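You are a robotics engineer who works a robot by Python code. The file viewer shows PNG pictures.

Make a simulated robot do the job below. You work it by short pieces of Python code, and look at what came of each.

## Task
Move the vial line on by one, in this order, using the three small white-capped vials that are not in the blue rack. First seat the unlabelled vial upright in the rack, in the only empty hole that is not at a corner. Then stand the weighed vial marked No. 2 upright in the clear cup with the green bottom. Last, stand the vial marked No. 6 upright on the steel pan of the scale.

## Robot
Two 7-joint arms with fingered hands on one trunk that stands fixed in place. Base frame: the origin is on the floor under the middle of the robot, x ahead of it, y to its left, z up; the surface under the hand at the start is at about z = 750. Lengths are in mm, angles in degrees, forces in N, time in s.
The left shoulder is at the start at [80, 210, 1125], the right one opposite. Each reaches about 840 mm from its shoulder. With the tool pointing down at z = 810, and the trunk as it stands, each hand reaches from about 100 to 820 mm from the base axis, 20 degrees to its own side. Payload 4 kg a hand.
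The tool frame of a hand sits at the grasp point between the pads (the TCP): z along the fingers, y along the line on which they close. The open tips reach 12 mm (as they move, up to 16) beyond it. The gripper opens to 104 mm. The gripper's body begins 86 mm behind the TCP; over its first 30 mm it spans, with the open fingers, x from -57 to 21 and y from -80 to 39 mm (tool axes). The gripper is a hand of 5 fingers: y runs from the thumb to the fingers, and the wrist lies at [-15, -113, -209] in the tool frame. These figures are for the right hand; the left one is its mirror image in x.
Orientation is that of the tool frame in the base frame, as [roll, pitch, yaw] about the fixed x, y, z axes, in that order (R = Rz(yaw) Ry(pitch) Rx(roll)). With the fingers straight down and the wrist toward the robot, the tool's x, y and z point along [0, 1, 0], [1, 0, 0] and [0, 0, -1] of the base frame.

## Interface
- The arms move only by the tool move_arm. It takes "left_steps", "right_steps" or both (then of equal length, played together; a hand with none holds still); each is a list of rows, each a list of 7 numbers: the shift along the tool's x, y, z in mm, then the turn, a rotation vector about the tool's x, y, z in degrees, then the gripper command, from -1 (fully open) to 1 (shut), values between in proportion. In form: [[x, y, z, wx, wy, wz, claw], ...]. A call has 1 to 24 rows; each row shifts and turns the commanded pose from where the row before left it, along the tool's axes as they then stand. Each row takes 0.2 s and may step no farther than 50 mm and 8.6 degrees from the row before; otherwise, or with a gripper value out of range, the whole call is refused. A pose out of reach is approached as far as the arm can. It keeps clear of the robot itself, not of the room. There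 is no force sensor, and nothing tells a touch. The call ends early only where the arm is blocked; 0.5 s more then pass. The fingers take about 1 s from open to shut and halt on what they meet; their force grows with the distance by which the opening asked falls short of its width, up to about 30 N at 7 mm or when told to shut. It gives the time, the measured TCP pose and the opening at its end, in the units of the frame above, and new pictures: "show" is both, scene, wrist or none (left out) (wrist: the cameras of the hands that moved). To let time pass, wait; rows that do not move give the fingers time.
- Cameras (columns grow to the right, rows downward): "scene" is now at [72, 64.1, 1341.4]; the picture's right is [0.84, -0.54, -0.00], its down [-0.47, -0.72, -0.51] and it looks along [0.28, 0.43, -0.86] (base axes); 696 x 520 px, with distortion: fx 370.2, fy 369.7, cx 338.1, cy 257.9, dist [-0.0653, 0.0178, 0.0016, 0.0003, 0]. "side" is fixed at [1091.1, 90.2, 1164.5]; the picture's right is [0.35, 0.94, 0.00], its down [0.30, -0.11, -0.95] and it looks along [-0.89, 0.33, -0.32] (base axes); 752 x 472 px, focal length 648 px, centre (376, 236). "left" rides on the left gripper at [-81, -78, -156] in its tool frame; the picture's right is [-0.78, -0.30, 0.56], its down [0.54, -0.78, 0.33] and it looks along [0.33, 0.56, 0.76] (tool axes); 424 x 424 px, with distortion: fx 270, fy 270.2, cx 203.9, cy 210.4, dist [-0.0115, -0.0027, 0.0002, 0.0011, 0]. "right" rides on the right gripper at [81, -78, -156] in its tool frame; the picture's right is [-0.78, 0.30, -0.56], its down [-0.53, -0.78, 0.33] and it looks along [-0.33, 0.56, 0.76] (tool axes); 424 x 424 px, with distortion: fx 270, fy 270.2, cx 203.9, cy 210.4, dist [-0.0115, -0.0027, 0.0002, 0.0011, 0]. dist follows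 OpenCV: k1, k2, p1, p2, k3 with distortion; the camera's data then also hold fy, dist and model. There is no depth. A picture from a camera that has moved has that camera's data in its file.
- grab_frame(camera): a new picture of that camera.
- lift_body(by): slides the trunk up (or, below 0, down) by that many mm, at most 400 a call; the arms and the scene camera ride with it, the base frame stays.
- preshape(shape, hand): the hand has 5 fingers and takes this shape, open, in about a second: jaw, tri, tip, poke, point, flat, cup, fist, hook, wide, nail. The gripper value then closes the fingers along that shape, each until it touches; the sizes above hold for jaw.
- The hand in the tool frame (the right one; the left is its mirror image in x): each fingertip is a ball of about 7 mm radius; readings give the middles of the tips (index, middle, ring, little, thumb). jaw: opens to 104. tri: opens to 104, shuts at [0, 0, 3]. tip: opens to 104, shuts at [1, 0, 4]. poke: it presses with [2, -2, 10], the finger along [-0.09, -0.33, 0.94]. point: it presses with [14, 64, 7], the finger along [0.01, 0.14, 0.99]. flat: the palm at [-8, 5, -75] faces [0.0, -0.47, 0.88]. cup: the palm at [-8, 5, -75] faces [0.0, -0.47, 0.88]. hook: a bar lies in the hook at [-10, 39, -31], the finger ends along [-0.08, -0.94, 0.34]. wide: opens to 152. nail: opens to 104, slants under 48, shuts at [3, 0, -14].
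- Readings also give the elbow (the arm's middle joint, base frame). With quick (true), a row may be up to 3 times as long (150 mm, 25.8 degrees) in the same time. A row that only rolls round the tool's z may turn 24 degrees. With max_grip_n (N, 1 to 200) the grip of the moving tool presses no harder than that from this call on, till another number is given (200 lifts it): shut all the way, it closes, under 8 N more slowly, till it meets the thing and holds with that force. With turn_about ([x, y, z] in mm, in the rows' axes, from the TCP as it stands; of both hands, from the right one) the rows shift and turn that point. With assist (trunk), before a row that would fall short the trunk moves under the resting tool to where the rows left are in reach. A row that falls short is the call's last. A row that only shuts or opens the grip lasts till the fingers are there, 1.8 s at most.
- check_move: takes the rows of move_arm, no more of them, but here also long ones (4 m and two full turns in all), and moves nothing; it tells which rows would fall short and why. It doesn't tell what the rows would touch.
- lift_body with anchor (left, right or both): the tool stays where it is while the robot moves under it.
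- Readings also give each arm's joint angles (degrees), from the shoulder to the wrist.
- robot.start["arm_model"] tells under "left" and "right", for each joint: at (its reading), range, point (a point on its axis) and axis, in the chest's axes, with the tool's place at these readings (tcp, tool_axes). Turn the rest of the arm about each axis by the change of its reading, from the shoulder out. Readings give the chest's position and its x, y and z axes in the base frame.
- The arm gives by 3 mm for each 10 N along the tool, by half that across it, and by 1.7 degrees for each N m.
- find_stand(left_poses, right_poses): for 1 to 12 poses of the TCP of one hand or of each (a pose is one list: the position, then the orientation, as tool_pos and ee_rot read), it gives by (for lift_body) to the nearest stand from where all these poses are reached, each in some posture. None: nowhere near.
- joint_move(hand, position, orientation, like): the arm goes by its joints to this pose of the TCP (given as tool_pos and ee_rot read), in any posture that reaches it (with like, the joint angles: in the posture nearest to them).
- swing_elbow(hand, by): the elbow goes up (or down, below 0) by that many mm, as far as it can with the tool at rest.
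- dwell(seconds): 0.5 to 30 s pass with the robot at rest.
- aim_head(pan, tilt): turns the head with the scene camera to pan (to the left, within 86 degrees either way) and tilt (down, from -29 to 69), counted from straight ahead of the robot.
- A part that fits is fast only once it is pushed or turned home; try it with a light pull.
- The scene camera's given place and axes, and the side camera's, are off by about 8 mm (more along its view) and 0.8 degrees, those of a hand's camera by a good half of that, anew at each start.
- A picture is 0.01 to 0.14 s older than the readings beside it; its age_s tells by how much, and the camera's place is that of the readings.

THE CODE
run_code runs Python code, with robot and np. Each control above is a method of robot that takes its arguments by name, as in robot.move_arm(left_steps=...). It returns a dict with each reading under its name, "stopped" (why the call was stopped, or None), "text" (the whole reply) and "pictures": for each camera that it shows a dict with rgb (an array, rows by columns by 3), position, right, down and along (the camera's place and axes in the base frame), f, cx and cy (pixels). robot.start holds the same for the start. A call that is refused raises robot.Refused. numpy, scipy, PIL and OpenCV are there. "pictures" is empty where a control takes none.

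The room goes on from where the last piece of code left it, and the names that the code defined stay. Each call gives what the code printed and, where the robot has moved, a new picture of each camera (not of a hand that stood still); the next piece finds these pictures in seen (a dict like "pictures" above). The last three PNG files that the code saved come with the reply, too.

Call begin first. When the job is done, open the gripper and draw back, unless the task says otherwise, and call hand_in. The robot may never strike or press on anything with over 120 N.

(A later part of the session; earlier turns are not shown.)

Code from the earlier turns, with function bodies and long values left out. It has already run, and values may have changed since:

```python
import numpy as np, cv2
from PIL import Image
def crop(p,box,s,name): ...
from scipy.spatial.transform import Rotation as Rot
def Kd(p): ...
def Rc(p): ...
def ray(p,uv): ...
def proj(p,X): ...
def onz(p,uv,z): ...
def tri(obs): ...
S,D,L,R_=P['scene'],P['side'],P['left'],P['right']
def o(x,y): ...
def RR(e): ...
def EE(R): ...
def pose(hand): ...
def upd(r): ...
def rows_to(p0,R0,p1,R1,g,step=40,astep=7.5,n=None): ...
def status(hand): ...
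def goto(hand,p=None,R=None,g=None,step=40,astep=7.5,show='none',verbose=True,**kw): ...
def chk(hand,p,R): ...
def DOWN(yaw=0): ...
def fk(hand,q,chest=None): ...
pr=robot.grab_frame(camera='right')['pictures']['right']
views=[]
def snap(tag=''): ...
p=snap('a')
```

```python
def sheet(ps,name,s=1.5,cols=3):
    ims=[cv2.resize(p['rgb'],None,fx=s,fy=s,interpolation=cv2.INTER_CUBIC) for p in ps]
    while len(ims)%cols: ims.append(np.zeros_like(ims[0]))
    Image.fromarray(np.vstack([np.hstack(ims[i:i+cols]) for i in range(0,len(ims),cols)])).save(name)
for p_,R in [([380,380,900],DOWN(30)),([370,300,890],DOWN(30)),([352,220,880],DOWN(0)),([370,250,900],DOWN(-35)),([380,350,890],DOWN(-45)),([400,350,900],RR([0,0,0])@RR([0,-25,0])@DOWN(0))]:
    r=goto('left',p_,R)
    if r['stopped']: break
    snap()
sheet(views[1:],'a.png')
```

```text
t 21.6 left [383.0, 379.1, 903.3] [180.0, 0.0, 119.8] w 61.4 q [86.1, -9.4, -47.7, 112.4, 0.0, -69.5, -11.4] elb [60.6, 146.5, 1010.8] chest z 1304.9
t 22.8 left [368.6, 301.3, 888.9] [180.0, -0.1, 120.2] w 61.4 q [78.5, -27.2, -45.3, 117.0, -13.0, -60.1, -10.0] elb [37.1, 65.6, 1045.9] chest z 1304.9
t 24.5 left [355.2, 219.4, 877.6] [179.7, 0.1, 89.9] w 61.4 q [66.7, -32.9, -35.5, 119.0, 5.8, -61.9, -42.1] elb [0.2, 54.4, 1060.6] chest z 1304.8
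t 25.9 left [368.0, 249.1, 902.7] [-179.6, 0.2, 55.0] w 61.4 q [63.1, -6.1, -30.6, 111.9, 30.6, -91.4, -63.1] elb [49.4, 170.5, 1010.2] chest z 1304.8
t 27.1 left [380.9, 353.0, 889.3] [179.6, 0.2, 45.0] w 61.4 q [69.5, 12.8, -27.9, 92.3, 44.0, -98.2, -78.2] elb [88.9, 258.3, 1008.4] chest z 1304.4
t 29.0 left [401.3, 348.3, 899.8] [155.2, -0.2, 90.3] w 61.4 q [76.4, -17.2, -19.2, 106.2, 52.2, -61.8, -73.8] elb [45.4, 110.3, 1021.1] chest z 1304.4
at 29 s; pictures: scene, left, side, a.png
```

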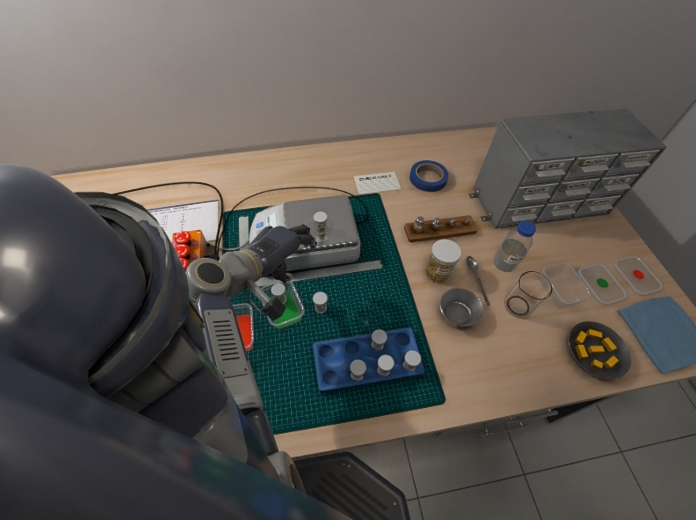

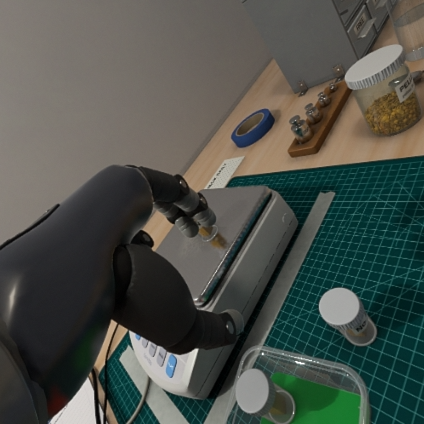

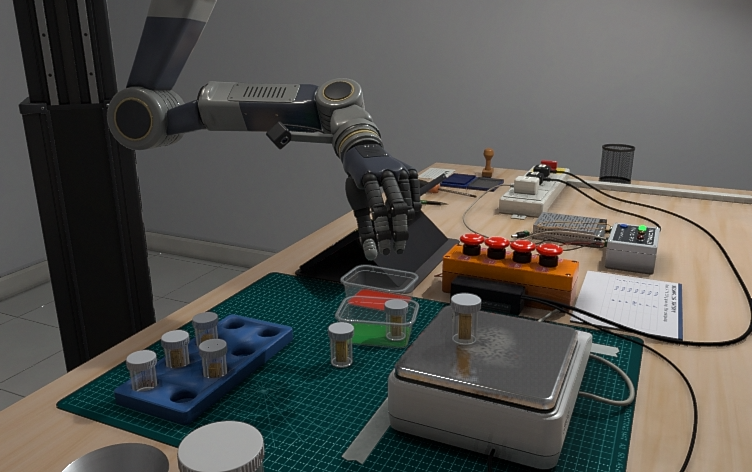

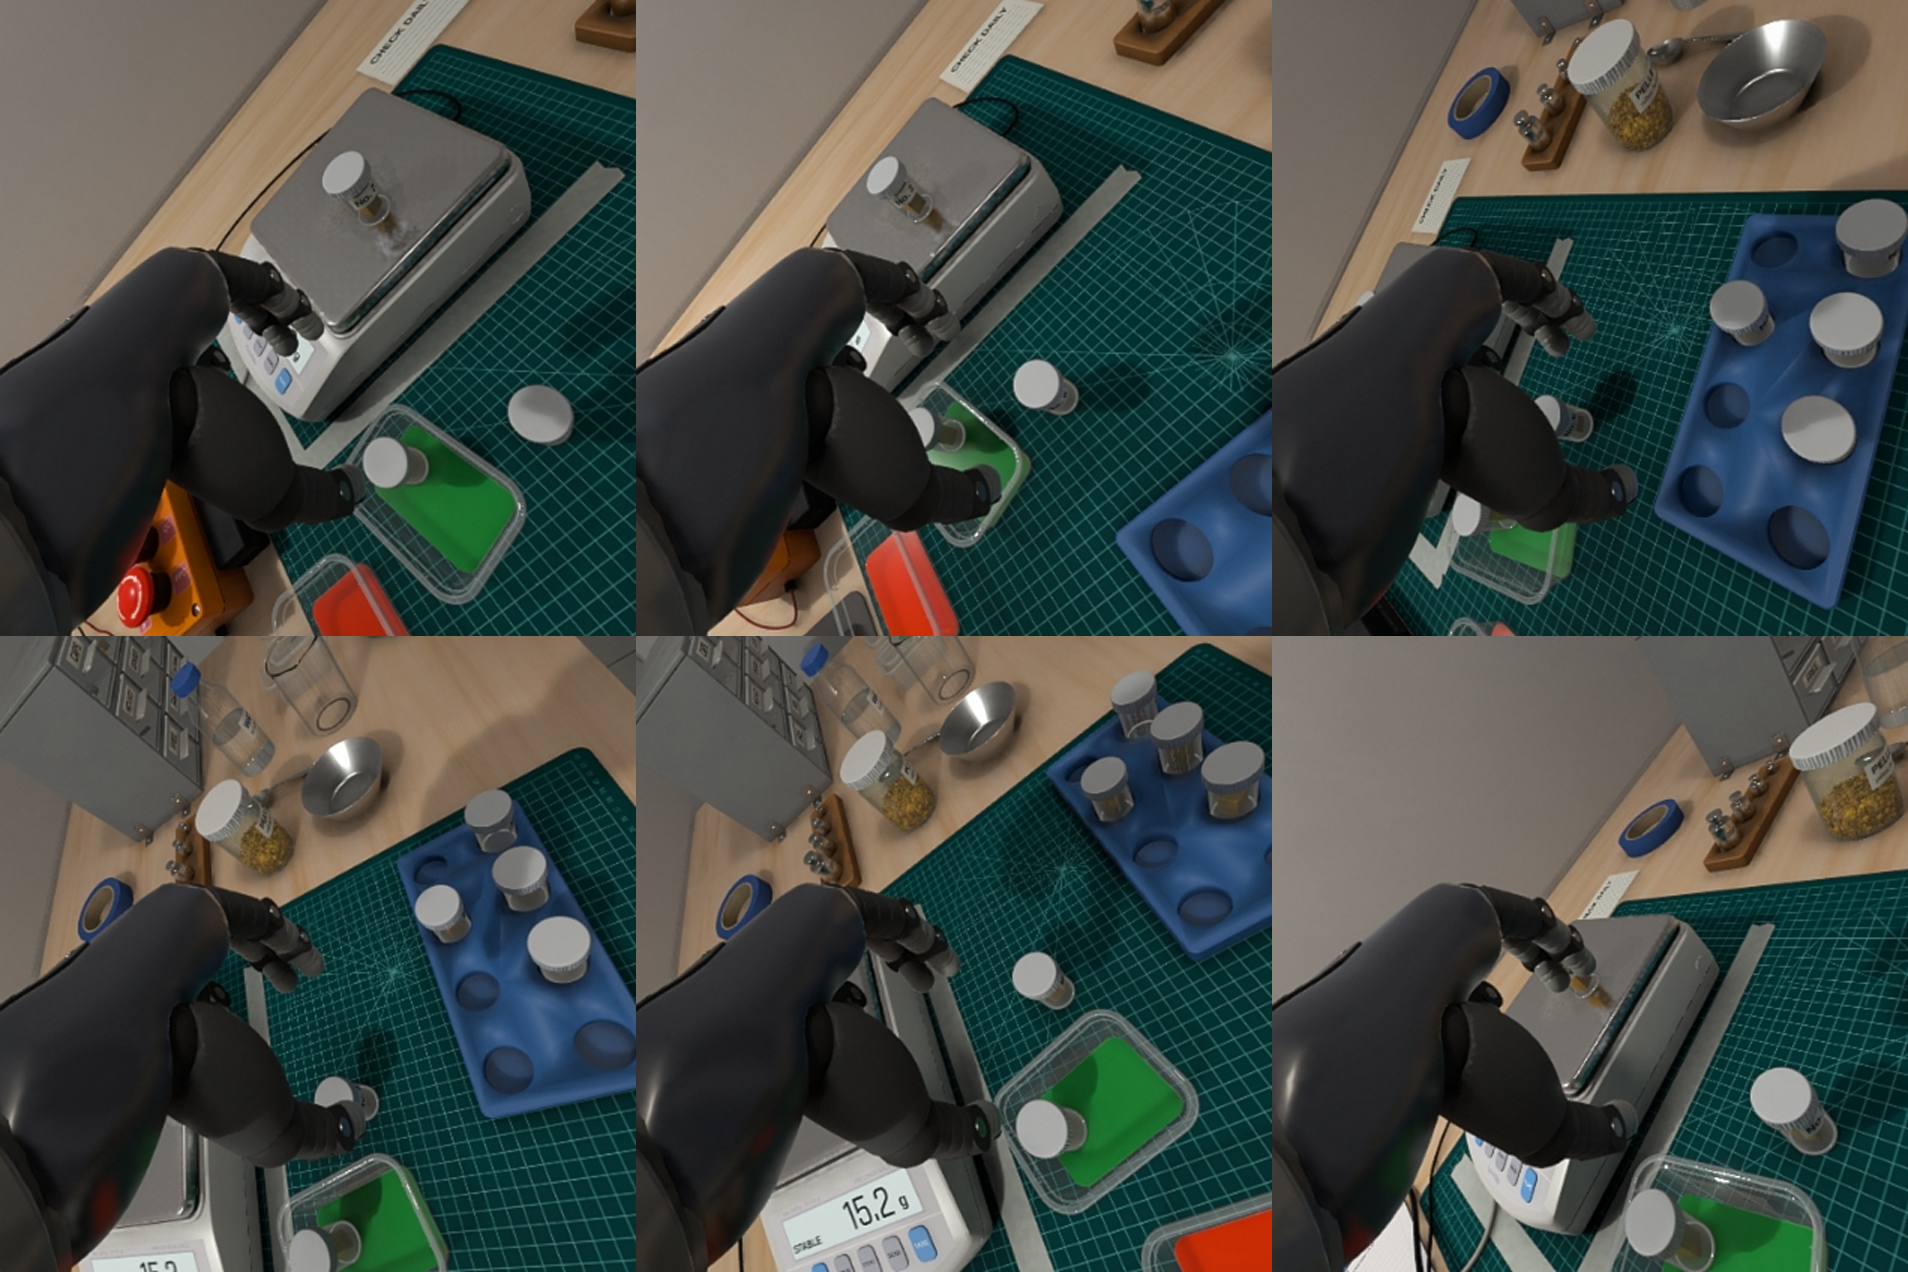

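```python
def ortho(p,z,x0,x1,y0,y1,res):
    # image: up = +x, left = +y
    xs=np.arange(x1,x0,-res); ys=np.arange(y1,y0,-res)
    X,Y=np.meshgrid(xs,ys,indexing='ij')
    W=np.stack([X.ravel(),Y.ravel(),np.full(X.size,float(z))],1)
    uv=projf(p,W).astype(np.float32).reshape(X.shape+(2,))
    return cv2.remap(p['rgb'],uv[...,0],uv[...,1],cv2.INTER_CUBIC)
def projf(p,W):
    K,d=Kd(p); Xc=(np.atleast_2d(W)-p['position'])@Rc(p)
    z=np.maximum(Xc[:,2],1e-3); x=Xc[:,0]/z;y=Xc[:,1]/z; r2=np.minimum(x*x+y*y,4)
    rad=1+d[0]*r2+d[1]*r2**2+d[4]*r2**3
    xd=x*rad+2*d[2]*x*y+d[3]*(r2+2*x*x); yd=y*rad+d[2]*(r2+2*y*y)+2*d[3]*x*y
    return np.stack([K[0,0]*xd+K[0,2],K[1,1]*yd+K[1,2]],1)
ims=[ortho(v,753,250,560,120,430,0.5) for v in views[:6]]
Image.fromarray(np.vstack([np.hstack(ims[:3]),np.hstack(ims[3:6])])).save('a.png')
for v in views:
    print(v['Rt'].T@(v['position']-v['tcp']), np.round(np.degrees(Rot.from_matrix(v['Rt'].T@Rc(v)).as_rotvec()),2).tolist())
crop(views[6],(290,260,410,370),8,'b.png')
```

```text
[ -81.4  -76.1 -157.1] [-38.48, -38.5, -143.68]
[ -81.3  -78.2 -156.2] [-38.51, -38.52, -143.57]
[ -82.2  -75.9 -155.6] [-38.63, -38.47, -143.72]
[ -82.5  -78.7 -155.9] [-38.65, -38.43, -143.64]
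[ -81.3  -78.7 -156. ] [-38.34, -38.33, -143.61]
[ -81.8  -78.  -155.8] [-38.8, -38.46, -143.69]
[ -79.9  -79.4 -158.2] [-38.62, -38.54, -143.57]
at 29 s; pictures: a.png, b.png
```

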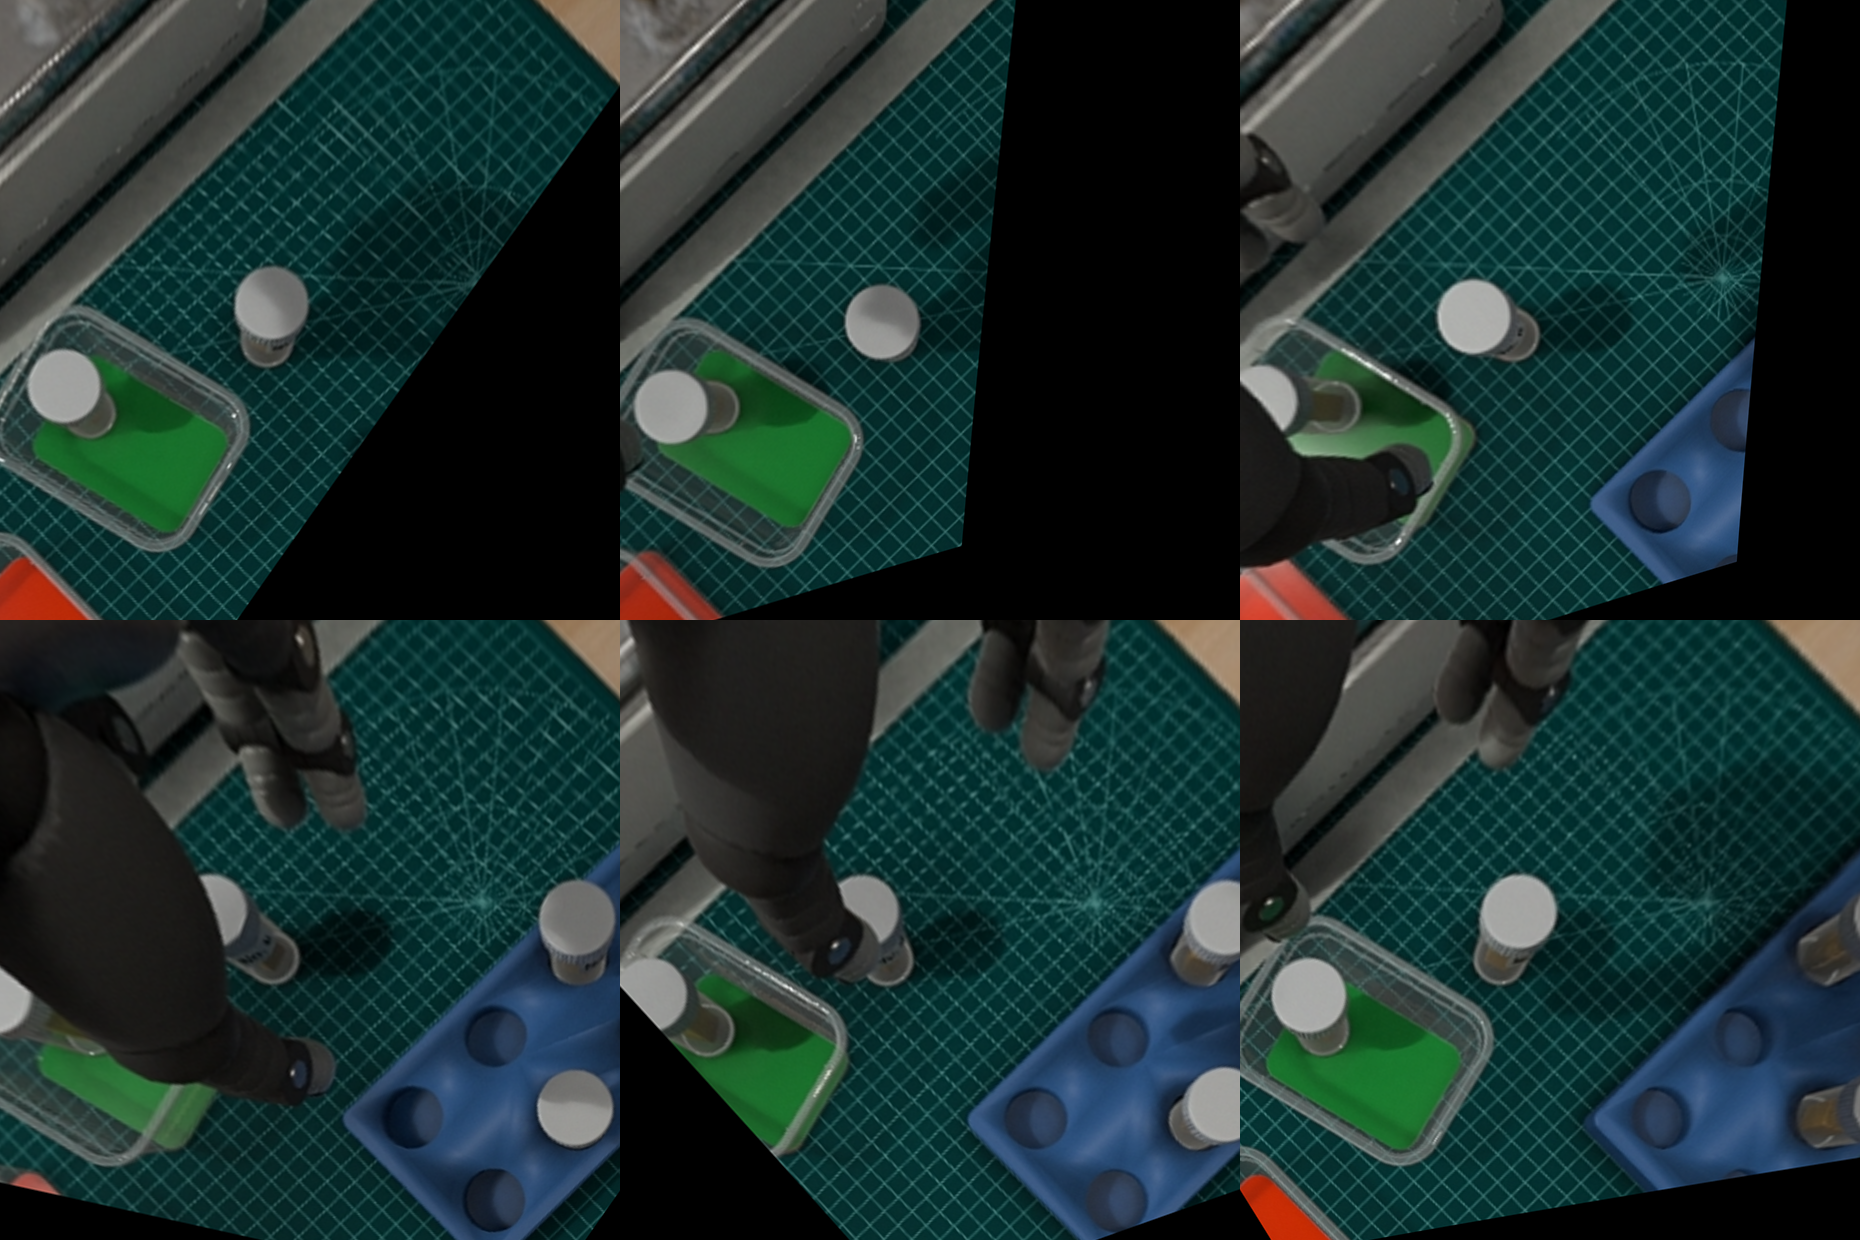

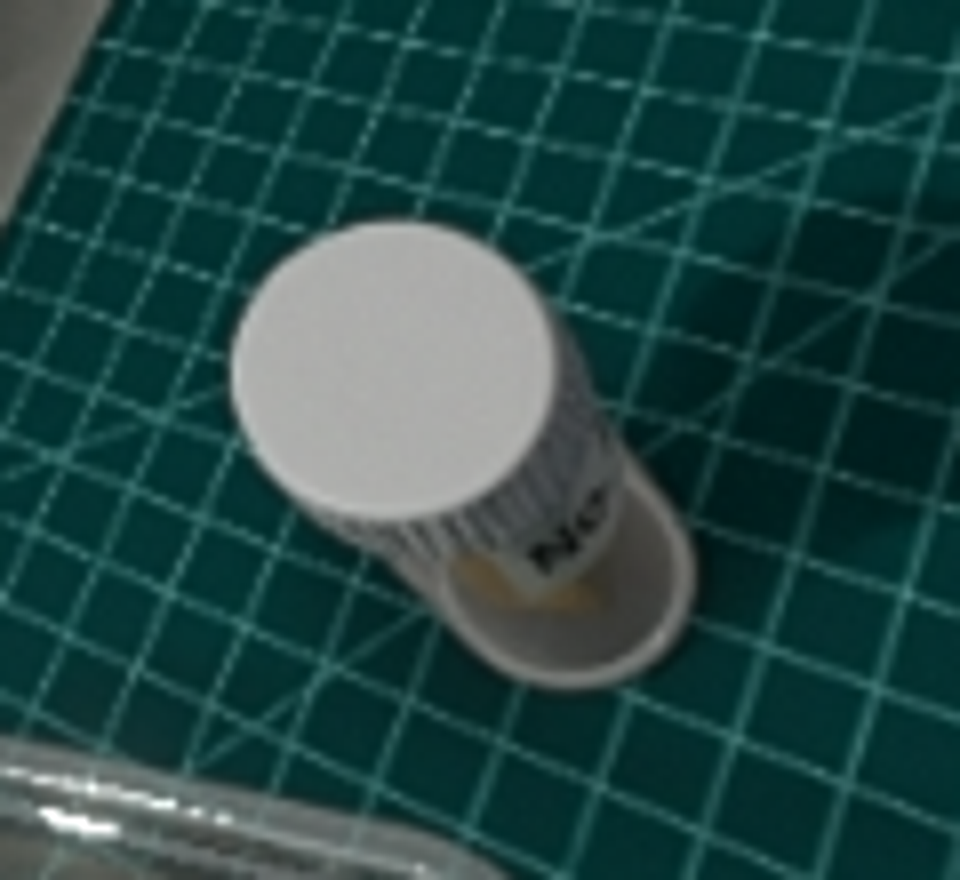

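```python
from scipy.optimize import minimize, least_squares
from scipy import ndimage as ndi
ZM=753.0
def matpts(p):
    rgb=p['rgb'].astype(np.float32)
    r,g,b=[cv2.GaussianBlur(rgb[...,i],(0,0),1.2) for i in range(3)]
    m=(g>r*1.45+3)&(b>g*0.75)&(b<g*1.15)&(g>18)
    m=cv2.morphologyEx(m.astype(np.uint8),cv2.MORPH_CLOSE,np.ones((3,3),np.uint8))
    m=cv2.erode(m,np.ones((7,7),np.uint8))>0
    lg=np.log(cv2.GaussianBlur(rgb[...,1],(0,0),0.6)+10)
    hp=lg-cv2.GaussianBlur(lg,(0,0),2.5)
    hp=np.clip(hp,-0.25,0.35)
    vv,uu=np.nonzero(m)
    K,d=Kd(p)
    x=cv2.undistortPoints(np.stack([uu,vv],1).astype(np.float64)[:,None,:],K,d)[:,0]
    dirs=np.c_[x,np.ones(len(x))]
    w=hp[vv,uu]; 
    return dirs,w-w.mean(),np.stack([uu,vv],1)
def hit(pos,R,dirs,z=ZM):
    v=dirs@R.T; return pos[:2]+v[:,:2]*((z-pos[2])/v[:,2])[:,None]
for v in views:
    dirs,w,uv=matpts(v); W=hit(v['position'],Rc(v),dirs)
    sel=np.linalg.norm(W-np.array([390,250]),axis=1)<100
    out=[]
    for a0 in (45,135):
        best=None
        for a in np.arange(a0-6,a0+6,0.25):
            s=W[sel]@np.array([np.cos(np.radians(a)),np.sin(np.radians(a))])
            for per in np.arange(9.5,10.5,0.05):
                c=abs((w[sel]*np.exp(2j*np.pi*s/per)).mean())
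                if best is None or c>best[0]: best=(c,a,per)
        out.append(np.round(best,3).tolist())
    print(sel.sum(),out)
```

```text
15378 [[0.038, 44.25, 9.85], [0.047, 134.5, 9.85]]
16859 [[0.033, 44.5, 9.85], [0.039, 134.25, 9.85]]
22183 [[0.039, 44.5, 9.8], [0.041, 134.5, 9.8]]
9016 [[0.047, 44.25, 9.75], [0.046, 134.25, 9.8]]
12928 [[0.046, 44.25, 9.8], [0.046, 134.25, 9.8]]
12978 [[0.045, 44.5, 9.8], [0.049, 134.5, 9.8]]
15493 [[0.032, 44.5, 9.75], [0.039, 134.5, 9.75]]
at 29 s; pictures: none, as the robot has not moved
```

```python
ANG=np.radians(44.4)
E1=np.array([np.cos(ANG),np.sin(ANG)]);E2=np.array([-np.sin(ANG),np.cos(ANG)])
STAR=np.array([419.,191.])
def gridfit(p,pos0,R0,per=10.0,shift0=None,verbose=False):
    dirs,w,uv=matpts(p)
    W0=hit(pos0,R0,dirs)
    rng=np.linalg.norm(np.c_[W0,np.full(len(W0),ZM)]-pos0,axis=1)
    ok=(rng<480)&((dirs@R0.T)[:,2]<0)
    dirs,w,W0=dirs[ok],w[ok],W0[ok]
    c=np.median(W0,axis=0); c3=np.r_[c,ZM]
    def unpack(x):
        dR=Rot.from_rotvec(x[3:]/200).as_matrix()
        return c3+dR@(pos0-c3)+x[:3],dR@R0
    def cost(x,sel,reg=0):
        pos,R=unpack(x); W=hit(pos,R,dirs[sel])-STAR
        a=W@E1*2*np.pi/per;b=W@E2*2*np.pi/per
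        return -(w[sel]*(np.cos(a)+np.cos(b)+0.4*np.cos(2*a)+0.4*np.cos(2*b))).mean()*10+reg*np.sum((x[2:]-x00[2:])**2)
    d=np.linalg.norm(W0-c,axis=1)
    sel=d<np.percentile(d,35)
    x=np.zeros(6);x00=x.copy()
    W=W0[sel]-STAR
    for E in (E1,E2):
        ph=np.angle((w[sel]*np.exp(2j*np.pi*(W@E)/per)).sum())*per/2/np.pi
        x[:2]-=ph*E
    for q,reg in ((35,1e-3),(65,1e-4),(100,0)):
        sel=d<=np.percentile(d,q)
        res=minimize(cost,x,args=(sel,reg),method='BFGS'); x=res.x
    pos,R=unpack(x)
    return pos,R,-res.fun,x
for v in views:
    pos0=np.array(v['position'])+[0,0,5]
    pos,R,sc,x=gridfit(v,pos0,Rc(v))
    v['gpos'],v['gR']=pos,R
    print(round(sc,2),x,pos-v['position'],np.round(np.degrees(Rot.from_matrix(R@Rc(v).T).as_rotvec()),2).tolist())
def G(v):
    q=dict(v);q['position']=v['gpos'];q['right'],q['down'],q['along']=v['gR'].T;return q
ims=[ortho(G(v),753,250,560,120,430,0.5) for v in views[:6]]
for im in ims:
    cv2.circle(im,(int((430-STAR[1])*2),int((560-STAR[0])*2)),3,(255,0,0),-1)
Image.fromarray(np.vstack([np.hstack(ims[:3]),np.hstack(ims[3:6])])).save('a.png')
```

```text
1.13 [-6.2  0.9  0.2  0.1 -0.7 -0. ] [-7.4  0.7  4.8] [0.04, -0.21, -0.01]
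1.09 [-1.1 -4.5 -0.6  0.5 -0.5 -0. ] [-1.9 -5.2  4.3] [0.13, -0.15, -0.0]
1.13 [-1.5 -4.9  0.6  0.3 -0.7 -0.3] [-2.6 -5.3  5.2] [0.09, -0.19, -0.09]
1.07 [-1.2 -6.1  0.9 -0.1 -0.7  0.1] [-2.2 -6.   5.7] [-0.03, -0.21, 0.02]
1.09 [-0.1  6.7  0.1 -0.6 -0.9 -0. ] [-1.5  7.6  4.9] [-0.18, -0.25, -0.0]
1.1 [-0.6  4.9  0.3 -0.7 -0.6 -0.2] [-1.4  6.   4.8] [-0.19, -0.17, -0.05]
1.08 [ 4.8 -1.   0.7 -0.7 -0.7 -0.4] [3.9 0.3 5. ] [-0.2, -0.21, -0.12]
at 29 s; pictures: a.png
```

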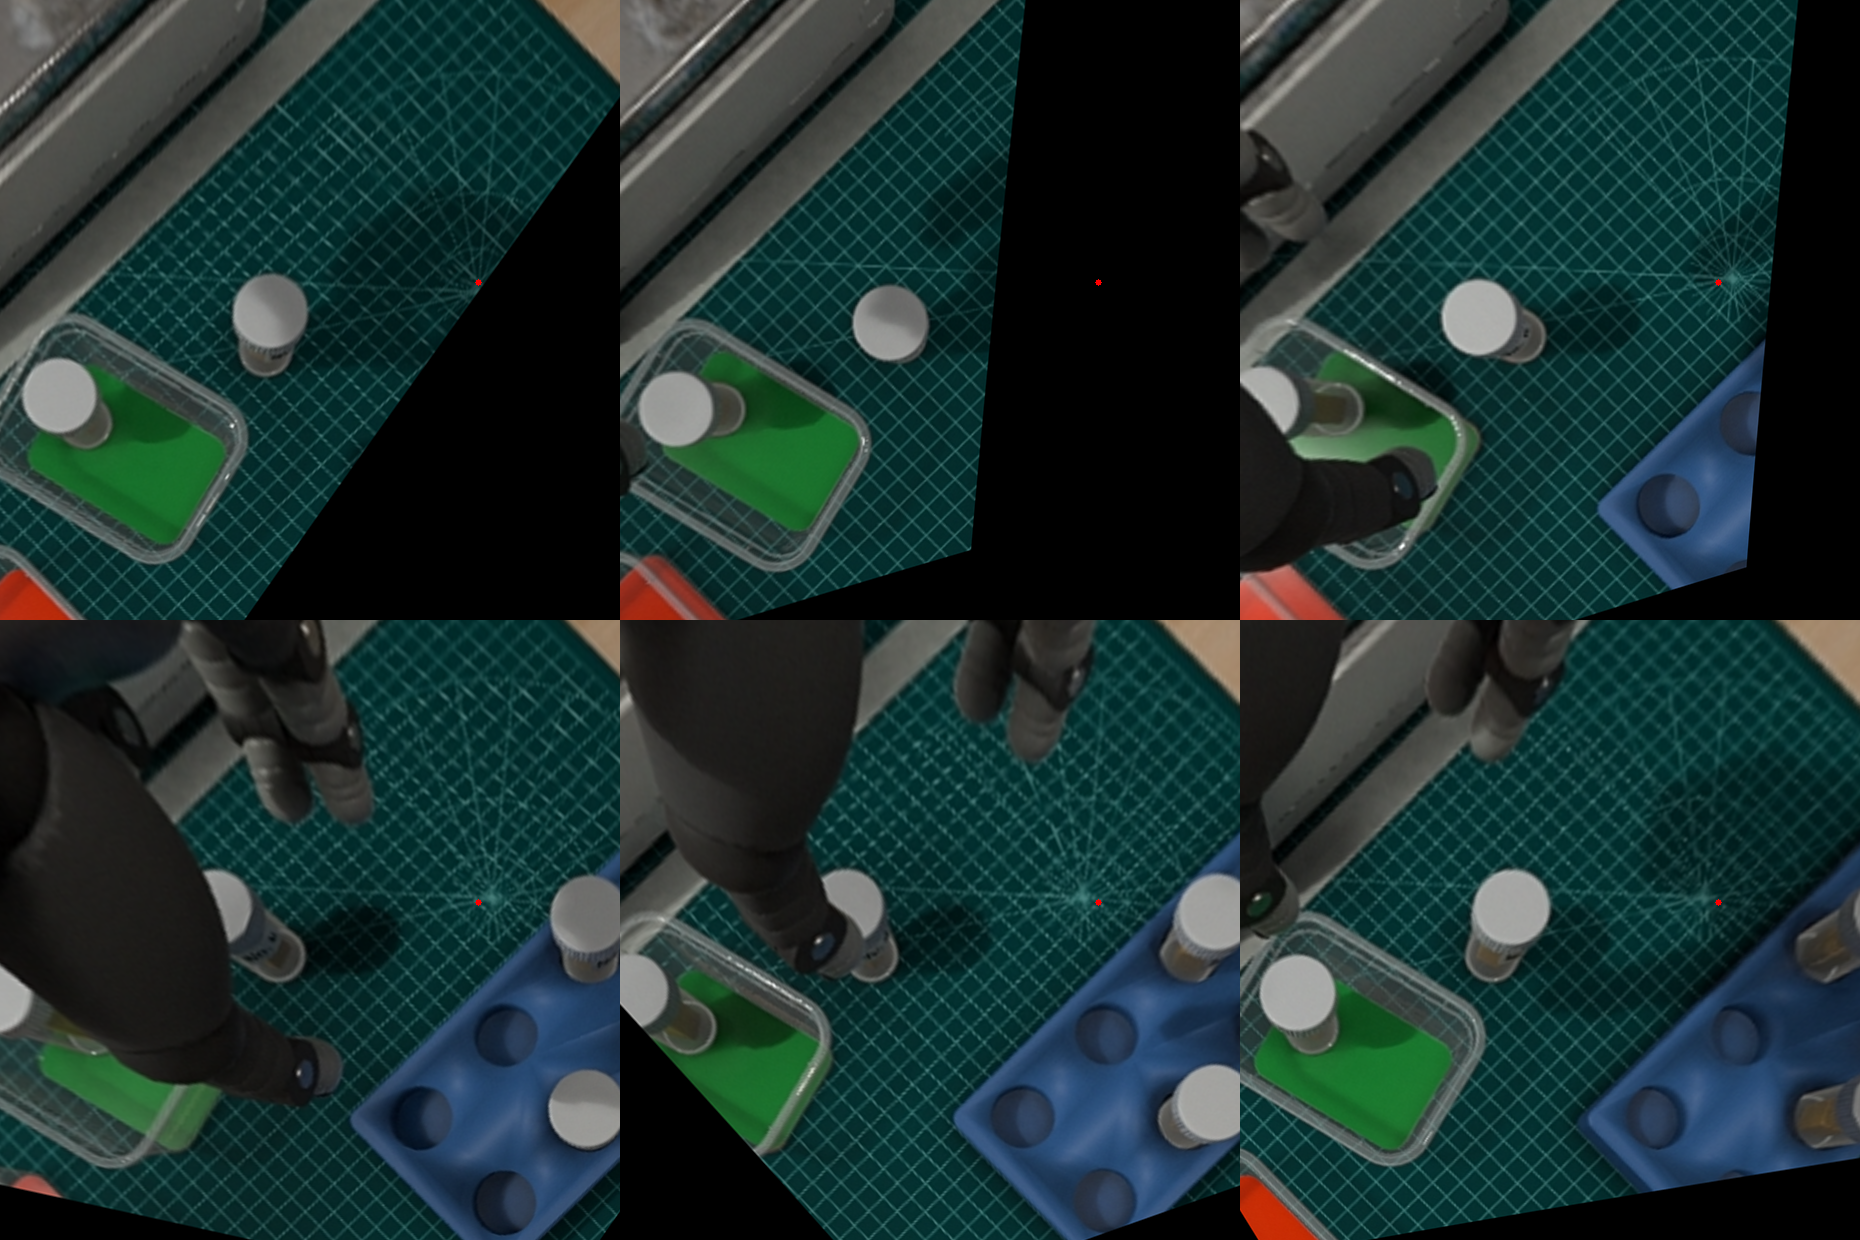

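```python
STAR=np.array([417.,198.])
def snap(tag='',settle=True):
    if settle: upd(robot.dwell(seconds=0.5))
    r=robot.grab_frame(camera='left')
    p=dict(r['pictures']['left']); p['tcp'],p['Rt']=pose('left'); p['tag']=tag
    views.append(p); return p
def TILT(yaw,ax_deg,t):
    # tool down at yaw, then the fingers are leaned by t toward azimuth ax_deg
    a=np.radians(ax_deg); axis=np.array([np.sin(a),-np.cos(a),0])
    return Rot.from_rotvec(axis*np.radians(t)).as_matrix()@DOWN(yaw)
n0=len(views)
for p_,R in [([400,260,890],TILT(15,50,30)),([380,300,890],DOWN(60)),([400,250,900],TILT(50,0,20)),([400,300,900],TILT(0,90,20)),([380,280,900],TILT(-20,-70,20)),([390,320,900],DOWN(-65))]:
    r=goto('left',p_,R)
    if r['stopped']: break
    v=snap(); print('   ',v['tcp'],v['Rt'].T@(v['position']-v['tcp']))
sheet(views[n0:],'a.png')
```

```text
t 30.3 left [396.7, 257.8, 890.0] [154.3, -16.7, 108.5] w 61.4 q [73.3, -48.3, -34.4, 109.7, 35.3, -11.9, -85.3] elb [1.5, -14.8, 1117.4] chest z 1304.9
    [396.3 257.3 889.7] [ -80.5  -76.3 -155.5]
t 32.9 left [381.4, 302.2, 889.8] [-179.9, -0.1, 150.1] w 61.4 q [106.8, -53.3, -60.2, 110.8, -52.3, -44.4, 12.2] elb [135.4, -33.2, 1133.7] chest z 1305.7
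    [381.4 301.9 889.7] [ -81.1  -78.  -155. ]
t 35.2 left [399.1, 249.8, 901.4] [166.7, 15.1, 138.4] w 61.4 q [76.1, -47.1, -44.1, 114.7, -31.7, -26.9, 19.9] elb [12.0, -8.8, 1112.2] chest z 1303.1
    [399.2 249.7 901.2] [ -80.5  -77.6 -155.3]
t 38.0 left [398.8, 301.0, 899.1] [179.9, -20.0, 90.2] w 61.4 q [56.0, -16.2, -37.8, 114.9, -12.4, -60.3, -27.6] elb [15.0, 136.5, 1022.6] chest z 1303.4
    [399.6 301.3 900.3] [ -81.2  -78.  -155. ]
t 40.7 left [380.2, 278.5, 900.1] [166.7, 15.2, 67.9] w 61.4 q [64.3, -3.9, -16.5, 101.7, 50.3, -89.0, -59.7] elb [57.8, 177.2, 1008.1] chest z 1303.7
    [379.8 278.4 899.7] [ -78.8  -78.8 -156. ]
t 43.2 left [390.0, 321.5, 898.8] [-179.9, -0.1, 25.0] w 61.4 q [57.7, 17.7, -23.8, 88.6, 45.7, -106.5, -87.5] elb [112.5, 279.1, 1012.6] chest z 1303.7
    [390.3 321.  898.9] [ -81.3  -76.9 -155.9]
at 44 s; pictures: scene, left, side, a.png
```

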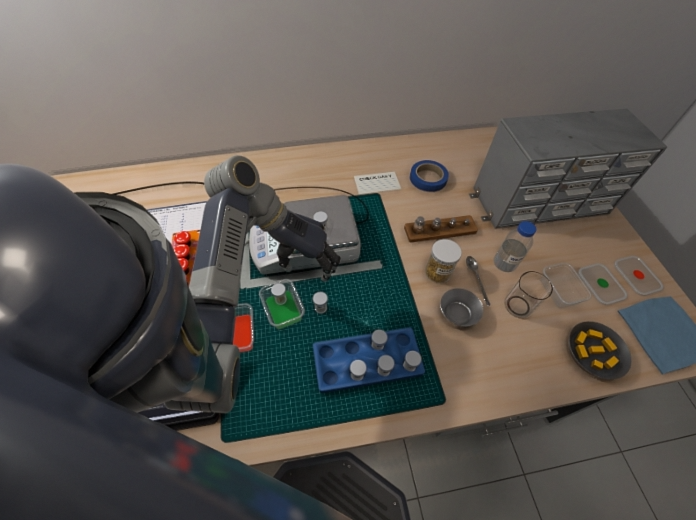

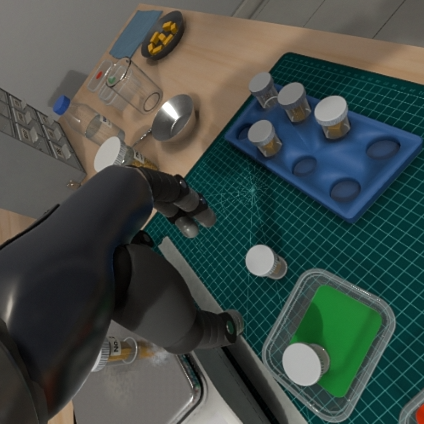

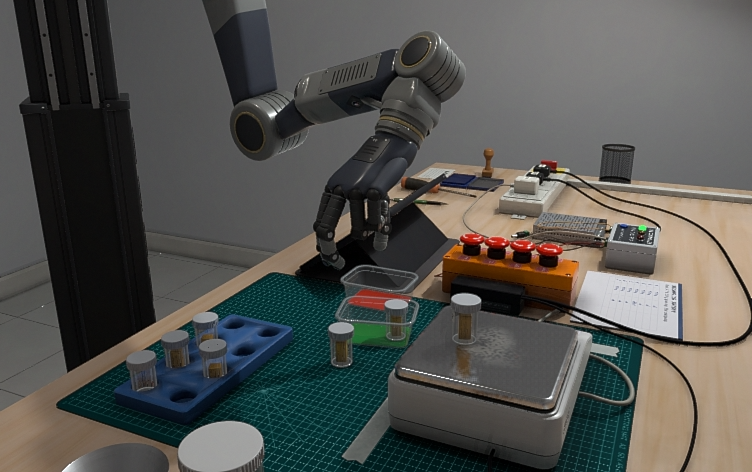

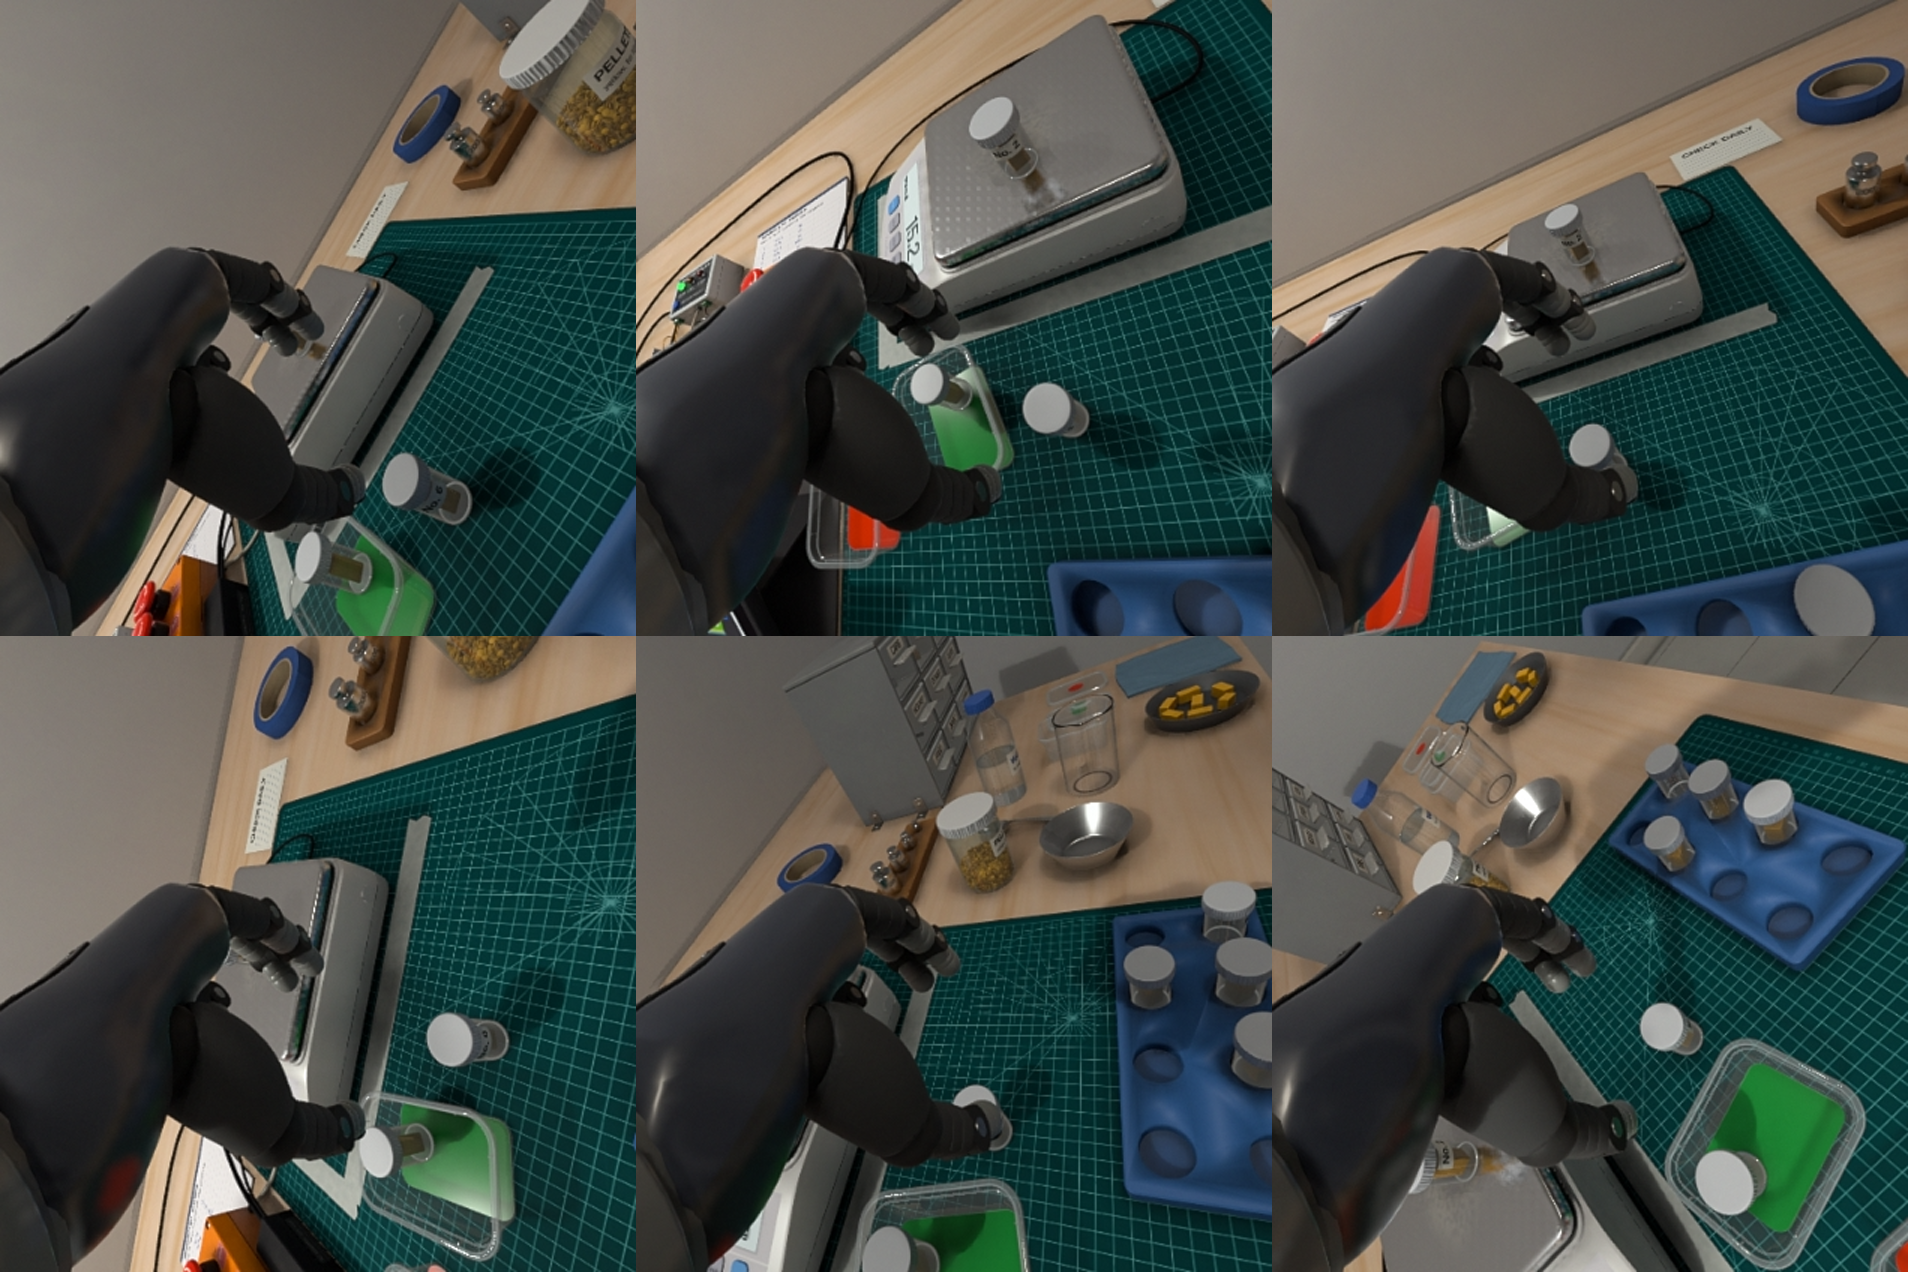

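```python
np.set_printoptions(precision=2,suppress=True,linewidth=150)
for v in views:
    pos0=np.array(v['position'])+[-3,1,5]
    pos,R,sc,x=gridfit(v,pos0,Rc(v))
    v['gpos'],v['gR']=pos,R
    print(round(sc,2),x,pos-v['position'],np.round(np.degrees(Rot.from_matrix(R@Rc(v).T).as_rotvec()),2).tolist())
CAM_T=np.array([-81,-78,-156.]); CAM_R=Rot.from_matrix([v['Rt'].T@Rc(v) for v in views]).mean().as_matrix()
def handeye(vs,src):
    def f(x,ret=False):
        out=[]
        Rm=Rot.from_rotvec([0,0,x[9]/200]).as_matrix(); c=np.array([380,280,753.])
        for v in vs:
            if src=='cam': Rt=Rc(v)@CAM_R.T; t=v['position']-Rt@CAM_T
            else: Rt,t=v['Rt'],v['tcp']
            pc=t+Rt@(CAM_T+x[:3]); Rcam=Rt@Rot.from_rotvec(x[3:6]/200).as_matrix()@CAM_R
            gp=c+Rm@(v['gpos']-c)*(1+x[10]/200)+x[6:9]; gR=Rm@v['gR']
            # compare at the TCP
            Rt_g=gR@(Rot.from_rotvec(x[3:6]/200).as_matrix()@CAM_R).T
            t_g=gp-Rt_g@(CAM_T+x[:3])
            out.append(np.r_[t_g-t,Rot.from_matrix(gR@Rcam.T).as_rotvec()*300])
        out=np.array(out)
        return out if ret else np.r_[out.ravel(),x[:3]/5,x[10]/0.5]
    s=least_squares(f,np.zeros(11)); print(src,s.x); print(f(s.x,True)); print('std',f(s.x,True).std(0), np.sqrt(np.diag(np.linalg.inv(s.jac.T@s.jac)))); return s.x
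xc=handeye(views,'cam'); xt=handeye(views,'tcp')
```

```text
1.13 [ 1.79 -0.21  0.19  0.13 -0.73 -0.03] [-2.4  0.6  4.8] [0.04, -0.21, -0.01]
1.09 [-0.1   1.5  -0.56  0.46 -0.52 -0.  ] [-3.92  1.79  4.25] [0.13, -0.15, -0.0]
1.13 [-0.54  1.07  0.6   0.3  -0.66 -0.31] [-4.62  1.75  5.23] [0.09, -0.19, -0.09]
1.07 [-0.18 -0.14  0.87 -0.09 -0.74  0.05] [-4.21  0.98  5.67] [-0.03, -0.21, 0.02]
1.09 [ 0.76 -1.48  0.14 -0.63 -0.87 -0.02] [-3.6   0.5   4.91] [-0.18, -0.25, -0.0]
1.1 [ 0.27 -3.24  0.26 -0.67 -0.58 -0.19] [-3.53 -1.17  4.78] [-0.19, -0.17, -0.05]
1.08 [-1.33 -2.04  0.68 -0.71 -0.73 -0.42] [-5.29  0.26  5.04] [-0.2, -0.21, -0.12]
1.06 [-2.96 -1.98  1.08 -0.75 -1.   -0.17] [-7.17 -0.03  5.87] [-0.22, -0.29, -0.05]
1.08 [-1.91  1.99  1.17  0.57 -0.27 -0.18] [-5.38  2.15  5.92] [0.16, -0.08, -0.05]
1.13 [-3.36  1.94  0.99 -0.24 -0.18  0.28] [-6.5   3.18  6.02] [-0.07, -0.05, 0.08]
1.06 [ 1.1  -3.09  0.47 -0.02 -1.27 -0.66] [-3.89 -1.72  4.82] [-0.0, -0.36, -0.19]
1.11 [-0.72 -1.58  0.87 -0.7   0.42  0.23] [-3.13  0.33  6.02] [-0.2, 0.12, 0.07]
1.11 [-1.56 -2.97 -0.09 -0.61 -0.04  0.25] [-4.73 -1.08  4.63] [-0.17, -0.01, 0.07]
cam [-0.24  2.91 -4.19 -0.67 -0.03 -1.89  6.08 -0.03 -1.09  1.91  0.16]
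[[ 0.43 -0.04 -0.14  0.24 -0.08 -0.02]
 [-0.49  0.36 -0.71  0.22  0.11  0.02]
 [-0.17 -0.03  0.19 -0.02 -0.1  -0.43]
 [ 0.28  0.02  0.61 -0.08 -0.11  0.11]
 [ 0.86  0.91  0.05 -0.35 -0.51 -0.  ]
 [ 0.03 -0.29 -0.21 -0.25 -0.21 -0.26]
 [ 0.05 -0.77 -0.78  0.17 -0.07 -0.32]
 [-1.2   0.34 -0.19 -0.45  0.51  0.47]
 [-0.13 -0.04  0.89  0.    0.14 -0.24]
 [ 0.04  0.7   0.43 -0.1   0.41  0.36]
 [ 0.48 -0.89  0.08  0.02  0.01 -0.45]
 [ 0.41 -1.16  0.3  -0.33  0.59  0.29]
 [-0.58  0.88 -0.53  0.02  0.33  0.4 ]]
std [0.52 0.63 0.48 0.21 0.3  0.31] [0.62 0.6  1.25 0.18 0.2  0.65 0.49 0.48 1.26 0.64 0.45]
tcp [-0.81  3.42 -5.07 -0.67 -0.01 -2.09  6.25 -0.53 -0.22  2.12  0.21]
[[ 1.79 -0.72  0.85 -0.36  0.11  0.03]
 [-0.92 -0.49 -0.55 -0.1   0.02 -0.4 ]
 [ 1.58 -0.45 -0.18 -0.24 -0.08  0.1 ]
 [-0.87 -1.47  0.5   0.02  0.14  0.32]
 [-0.4   1.   -0.34 -0.38  0.71 -0.55]
 [-0.27 -0.25 -0.25  0.04 -0.56  0.45]
 [-2.    0.29  0.65  0.41 -0.19 -0.45]
 [ 0.58  1.33  0.66 -0.06  0.22  0.02]
 [-0.52 -0.38  0.19  0.67 -0.01 -0.04]
 [ 0.18  0.73 -0.35 -0.2   0.02  0.5 ]
 [ 0.23 -0.1  -0.23  0.73 -0.33 -0.08]
 [ 0.43  0.7  -0.59 -0.18  0.65 -0.24]
 [ 0.2  -0.21 -0.37  0.07 -0.08  0.18]]
std [0.98 0.75 0.48 0.35 0.33 0.32] [0.62 0.6  1.25 0.18 0.2  0.65 0.49 0.48 1.26 0.64 0.45]
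at 44 s; pictures: none, as the robot has not moved
```

```python
x=0.7*xc+0.3*xt
CT=CAM_T+x[:3]; CR=Rot.from_rotvec(x[3:6]/200).as_matrix()@CAM_R
Rm=Rot.from_rotvec([0,0,x[9]/200]).as_matrix(); c=np.array([380,280,753.])
st=c+Rm@(np.r_[STAR,753]-c)+x[6:9]; STAR=st[:2]; ZM=st[2]; ANG+=x[9]/200
E1=np.array([np.cos(ANG),np.sin(ANG)]);E2=np.array([-np.sin(ANG),np.cos(ANG)])
print(CT,STAR,ZM,np.degrees(ANG))
def loc(v,pr=False):
    Rt=Rc(v)@CAM_R.T; t=v['position']-Rt@CAM_T
    pos0=t+Rt@CT; R0=Rt@CR
    pos,R,sc,x=gridfit(v,pos0,R0)
    v['gpos'],v['gR']=pos,R
    v['gRt']=R@CR.T; v['gtcp']=pos-v['gRt']@CT
    if pr: print('grid score %.2f'%sc,'tcp vis',v['gtcp'],EE(v['gRt']),'read',v['tcp'],'camread',t)
    return v
for v in views: loc(v,True)
def circle(c,r,n=72,Rax=np.eye(3)):
    a=np.linspace(0,2*np.pi,n,endpoint=False)
    return np.array(c)+(np.c_[np.cos(a),np.sin(a),0*a]*r)@Rax.T
def gray(v,s=0.6):
    return cv2.GaussianBlur(v['rgb'].astype(np.float32).mean(2),(0,0),s)
def samp(g,uv): return ndi.map_coordinates(g,[uv[:,1],uv[:,0]],order=1,mode='nearest')
def fitcirc(vs,c0,r0,sign=1,d=0.7):
    gs=[np.log(gray(v)+15) for v in vs]; qs=[G(v) for v in vs]
    def cost(x,d):
        s=0
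        for g,q in zip(gs,qs):
            e=sign*(samp(g,projf(q,circle(x[:3],x[3]-d)))-samp(g,projf(q,circle(x[:3],x[3]+d))))
            s+=np.tanh(e*2).mean()
        return -s/len(gs)
    x=np.r_[c0,r0]
    for dd in (3,1.5,d):
        res=minimize(cost,x,args=(dd,),method='Nelder-Mead',options=dict(initial_simplex=np.vstack([x,x+np.eye(4)*dd]),xatol=0.02,fatol=1e-5)); x=res.x
    return x,-res.fun
V=views
capA,s=fitcirc([V[i] for i in (0,1,5,6,7,8,10,12)],[361,391,803],15); print('cup vial',capA,s)
cap6,s=fitcirc([V[i] for i in (0,1,2,5,6,7,8,10,12)],[397,302,801],15); print('No6',cap6,s)
cap2,s=fitcirc([V[i] for i in (0,1,2,8,9)],[535,400,880],15); print('No2',cap2,s)
hT,s=fitcirc([V[i] for i in (3,4,5,11,12)],[358,190,768],14,-1); print('hole',hT,s)
h1,s=fitcirc([V[i] for i in (2,3,4,5,11,12)],[317,229,768],14,-1); print('hole c1',h1,s)
rv1,s=fitcirc([V[i] for i in (3,4,5,11,12)],[398,149,803],15); print('rackv1',rv1,s)
rv3,s=fitcirc([V[i] for i in (3,4,5,12)],[318,149,803],15); print('rackv3',rv3,s)
```

```text
[ -81.41  -74.94 -160.46] [423.94 198.19] 752.1679478410907 44.96521641968938
grid score 1.13 tcp vis [356.77 393.18 920.04] [179.92  -0.13  90.  ] read [354.6 393.9 918.7] camread [356.36 393.26 919.62]
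grid score 1.09 tcp vis [382.51 378.86 903.26] [-179.98    0.02  119.72] read [383.  379.1 903.3] camread [383.13 378.56 903.4 ]
grid score 1.13 tcp vis [370.55 301.17 889.25] [-179.99   -0.06  120.22] read [368.6 301.3 888.9] camread [370.82 301.22 888.47]
grid score 1.07 tcp vis [354.58 218.12 878.64] [179.73   0.09  89.96] read [355.2 219.4 877.6] camread [354.27 218.01 877.44]
grid score 1.09 tcp vis [367.65 250.08 902.87] [-179.53    0.33   54.89] read [368.  249.1 902.7] camread [366.66 249.09 902.24]
grid score 1.10 tcp vis [380.66 352.59 889.58] [179.53   0.12  45.09] read [380.9 353.  889.3] camread [380.5  352.9  889.21]
grid score 1.08 tcp vis [399.37 348.61 901.08] [155.16  -0.27  90.21] read [401.3 348.3 899.8] camread [399.2  349.37 901.28]
grid score 1.06 tcp vis [397.   258.67 890.91] [154.33 -16.59 108.49] read [396.3 257.3 889.7] camread [398.14 258.13 890.43]
grid score 1.08 tcp vis [381.18 302.06 890.42] [179.99  -0.17 150.09] read [381.4 301.9 889.7] camread [381.49 302.23 888.94]
grid score 1.13 tcp vis [399.48 250.94 901.48] [166.85  15.03 138.41] read [399.2 249.7 901.2] camread [399.44 250.28 900.52]
grid score 1.06 tcp vis [400.09 301.13 900.48] [179.82 -19.94  90.21] read [399.6 301.3 900.3] camread [399.65 301.86 899.72]
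grid score 1.11 tcp vis [380.33 279.26 899.74] [166.82  15.28  67.88] read [379.8 278.4 899.7] camread [379.81 280.49 898.91]
grid score 1.11 tcp vis [390.34 320.64 899.04] [-179.99   -0.12   25.03] read [390.3 321.  898.9] camread [390.72 319.8  898.99]
cup vial [358.38 386.44 803.58  15.77] 0.702717661857605
No6 [395.79 297.4  801.85  15.98] 0.8000342845916748
No2 [532.1  395.76 881.63  15.77] 0.4315658509731293
hole [351.22 195.9  764.32  10.96] 0.07884249836206436
hole c1 [315.93 231.83 757.75   8.34] 0.13356105983257294
rackv1 [392.88 141.92 806.01  15.89] 0.6060353517532349
rackv3 [313.62 141.86 805.98  15.88] 0.7177155613899231
at 44 s; pictures: none, as the robot has not moved
```

```python
def ortho_ann(v,z,cx,cy,half,res,circs=(),gain=1.0):
    im=ortho(G(v),z,cx-half,cx+half,cy-half,cy+half,res)
    im=np.clip(im.astype(np.float32)*gain,0,255).astype(np.uint8).copy()
    for c,r in circs:
        cv2.circle(im,(int(round((cy+half-c[1])/res*16)),int(round((cx+half-c[0])/res*16))),int(round(r/res*16)),(255,0,0),1,cv2.LINE_AA,4)
    for t in range(-int(half//10)*10,int(half)+1,10):
        k=int((half-t)/res); cv2.line(im,(k,0),(k,8),(255,255,0),1); cv2.line(im,(0,k),(8,k),(255,255,0),1)
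    return im
def grid(ims,name,cols=3):
    ims=list(ims)
    while len(ims)%cols: ims.append(np.zeros_like(ims[0]))
    Image.fromarray(np.vstack([np.hstack(ims[i:i+cols]) for i in range(0,len(ims),cols)])).save(name)
grid([ortho_ann(V[i],770,335,200,60,0.2,[((353.2,181.6),15),((313.6,221.3),15)],1.8) for i in (3,4,5,11,12,8)],'a.png')
grid([ortho_ann(V[i],790,340,365,70,0.25,[],1.6) for i in (0,1,5,12,10,2)],'b.png')
```

```text
at 44 s; pictures: a.png, b.png
```

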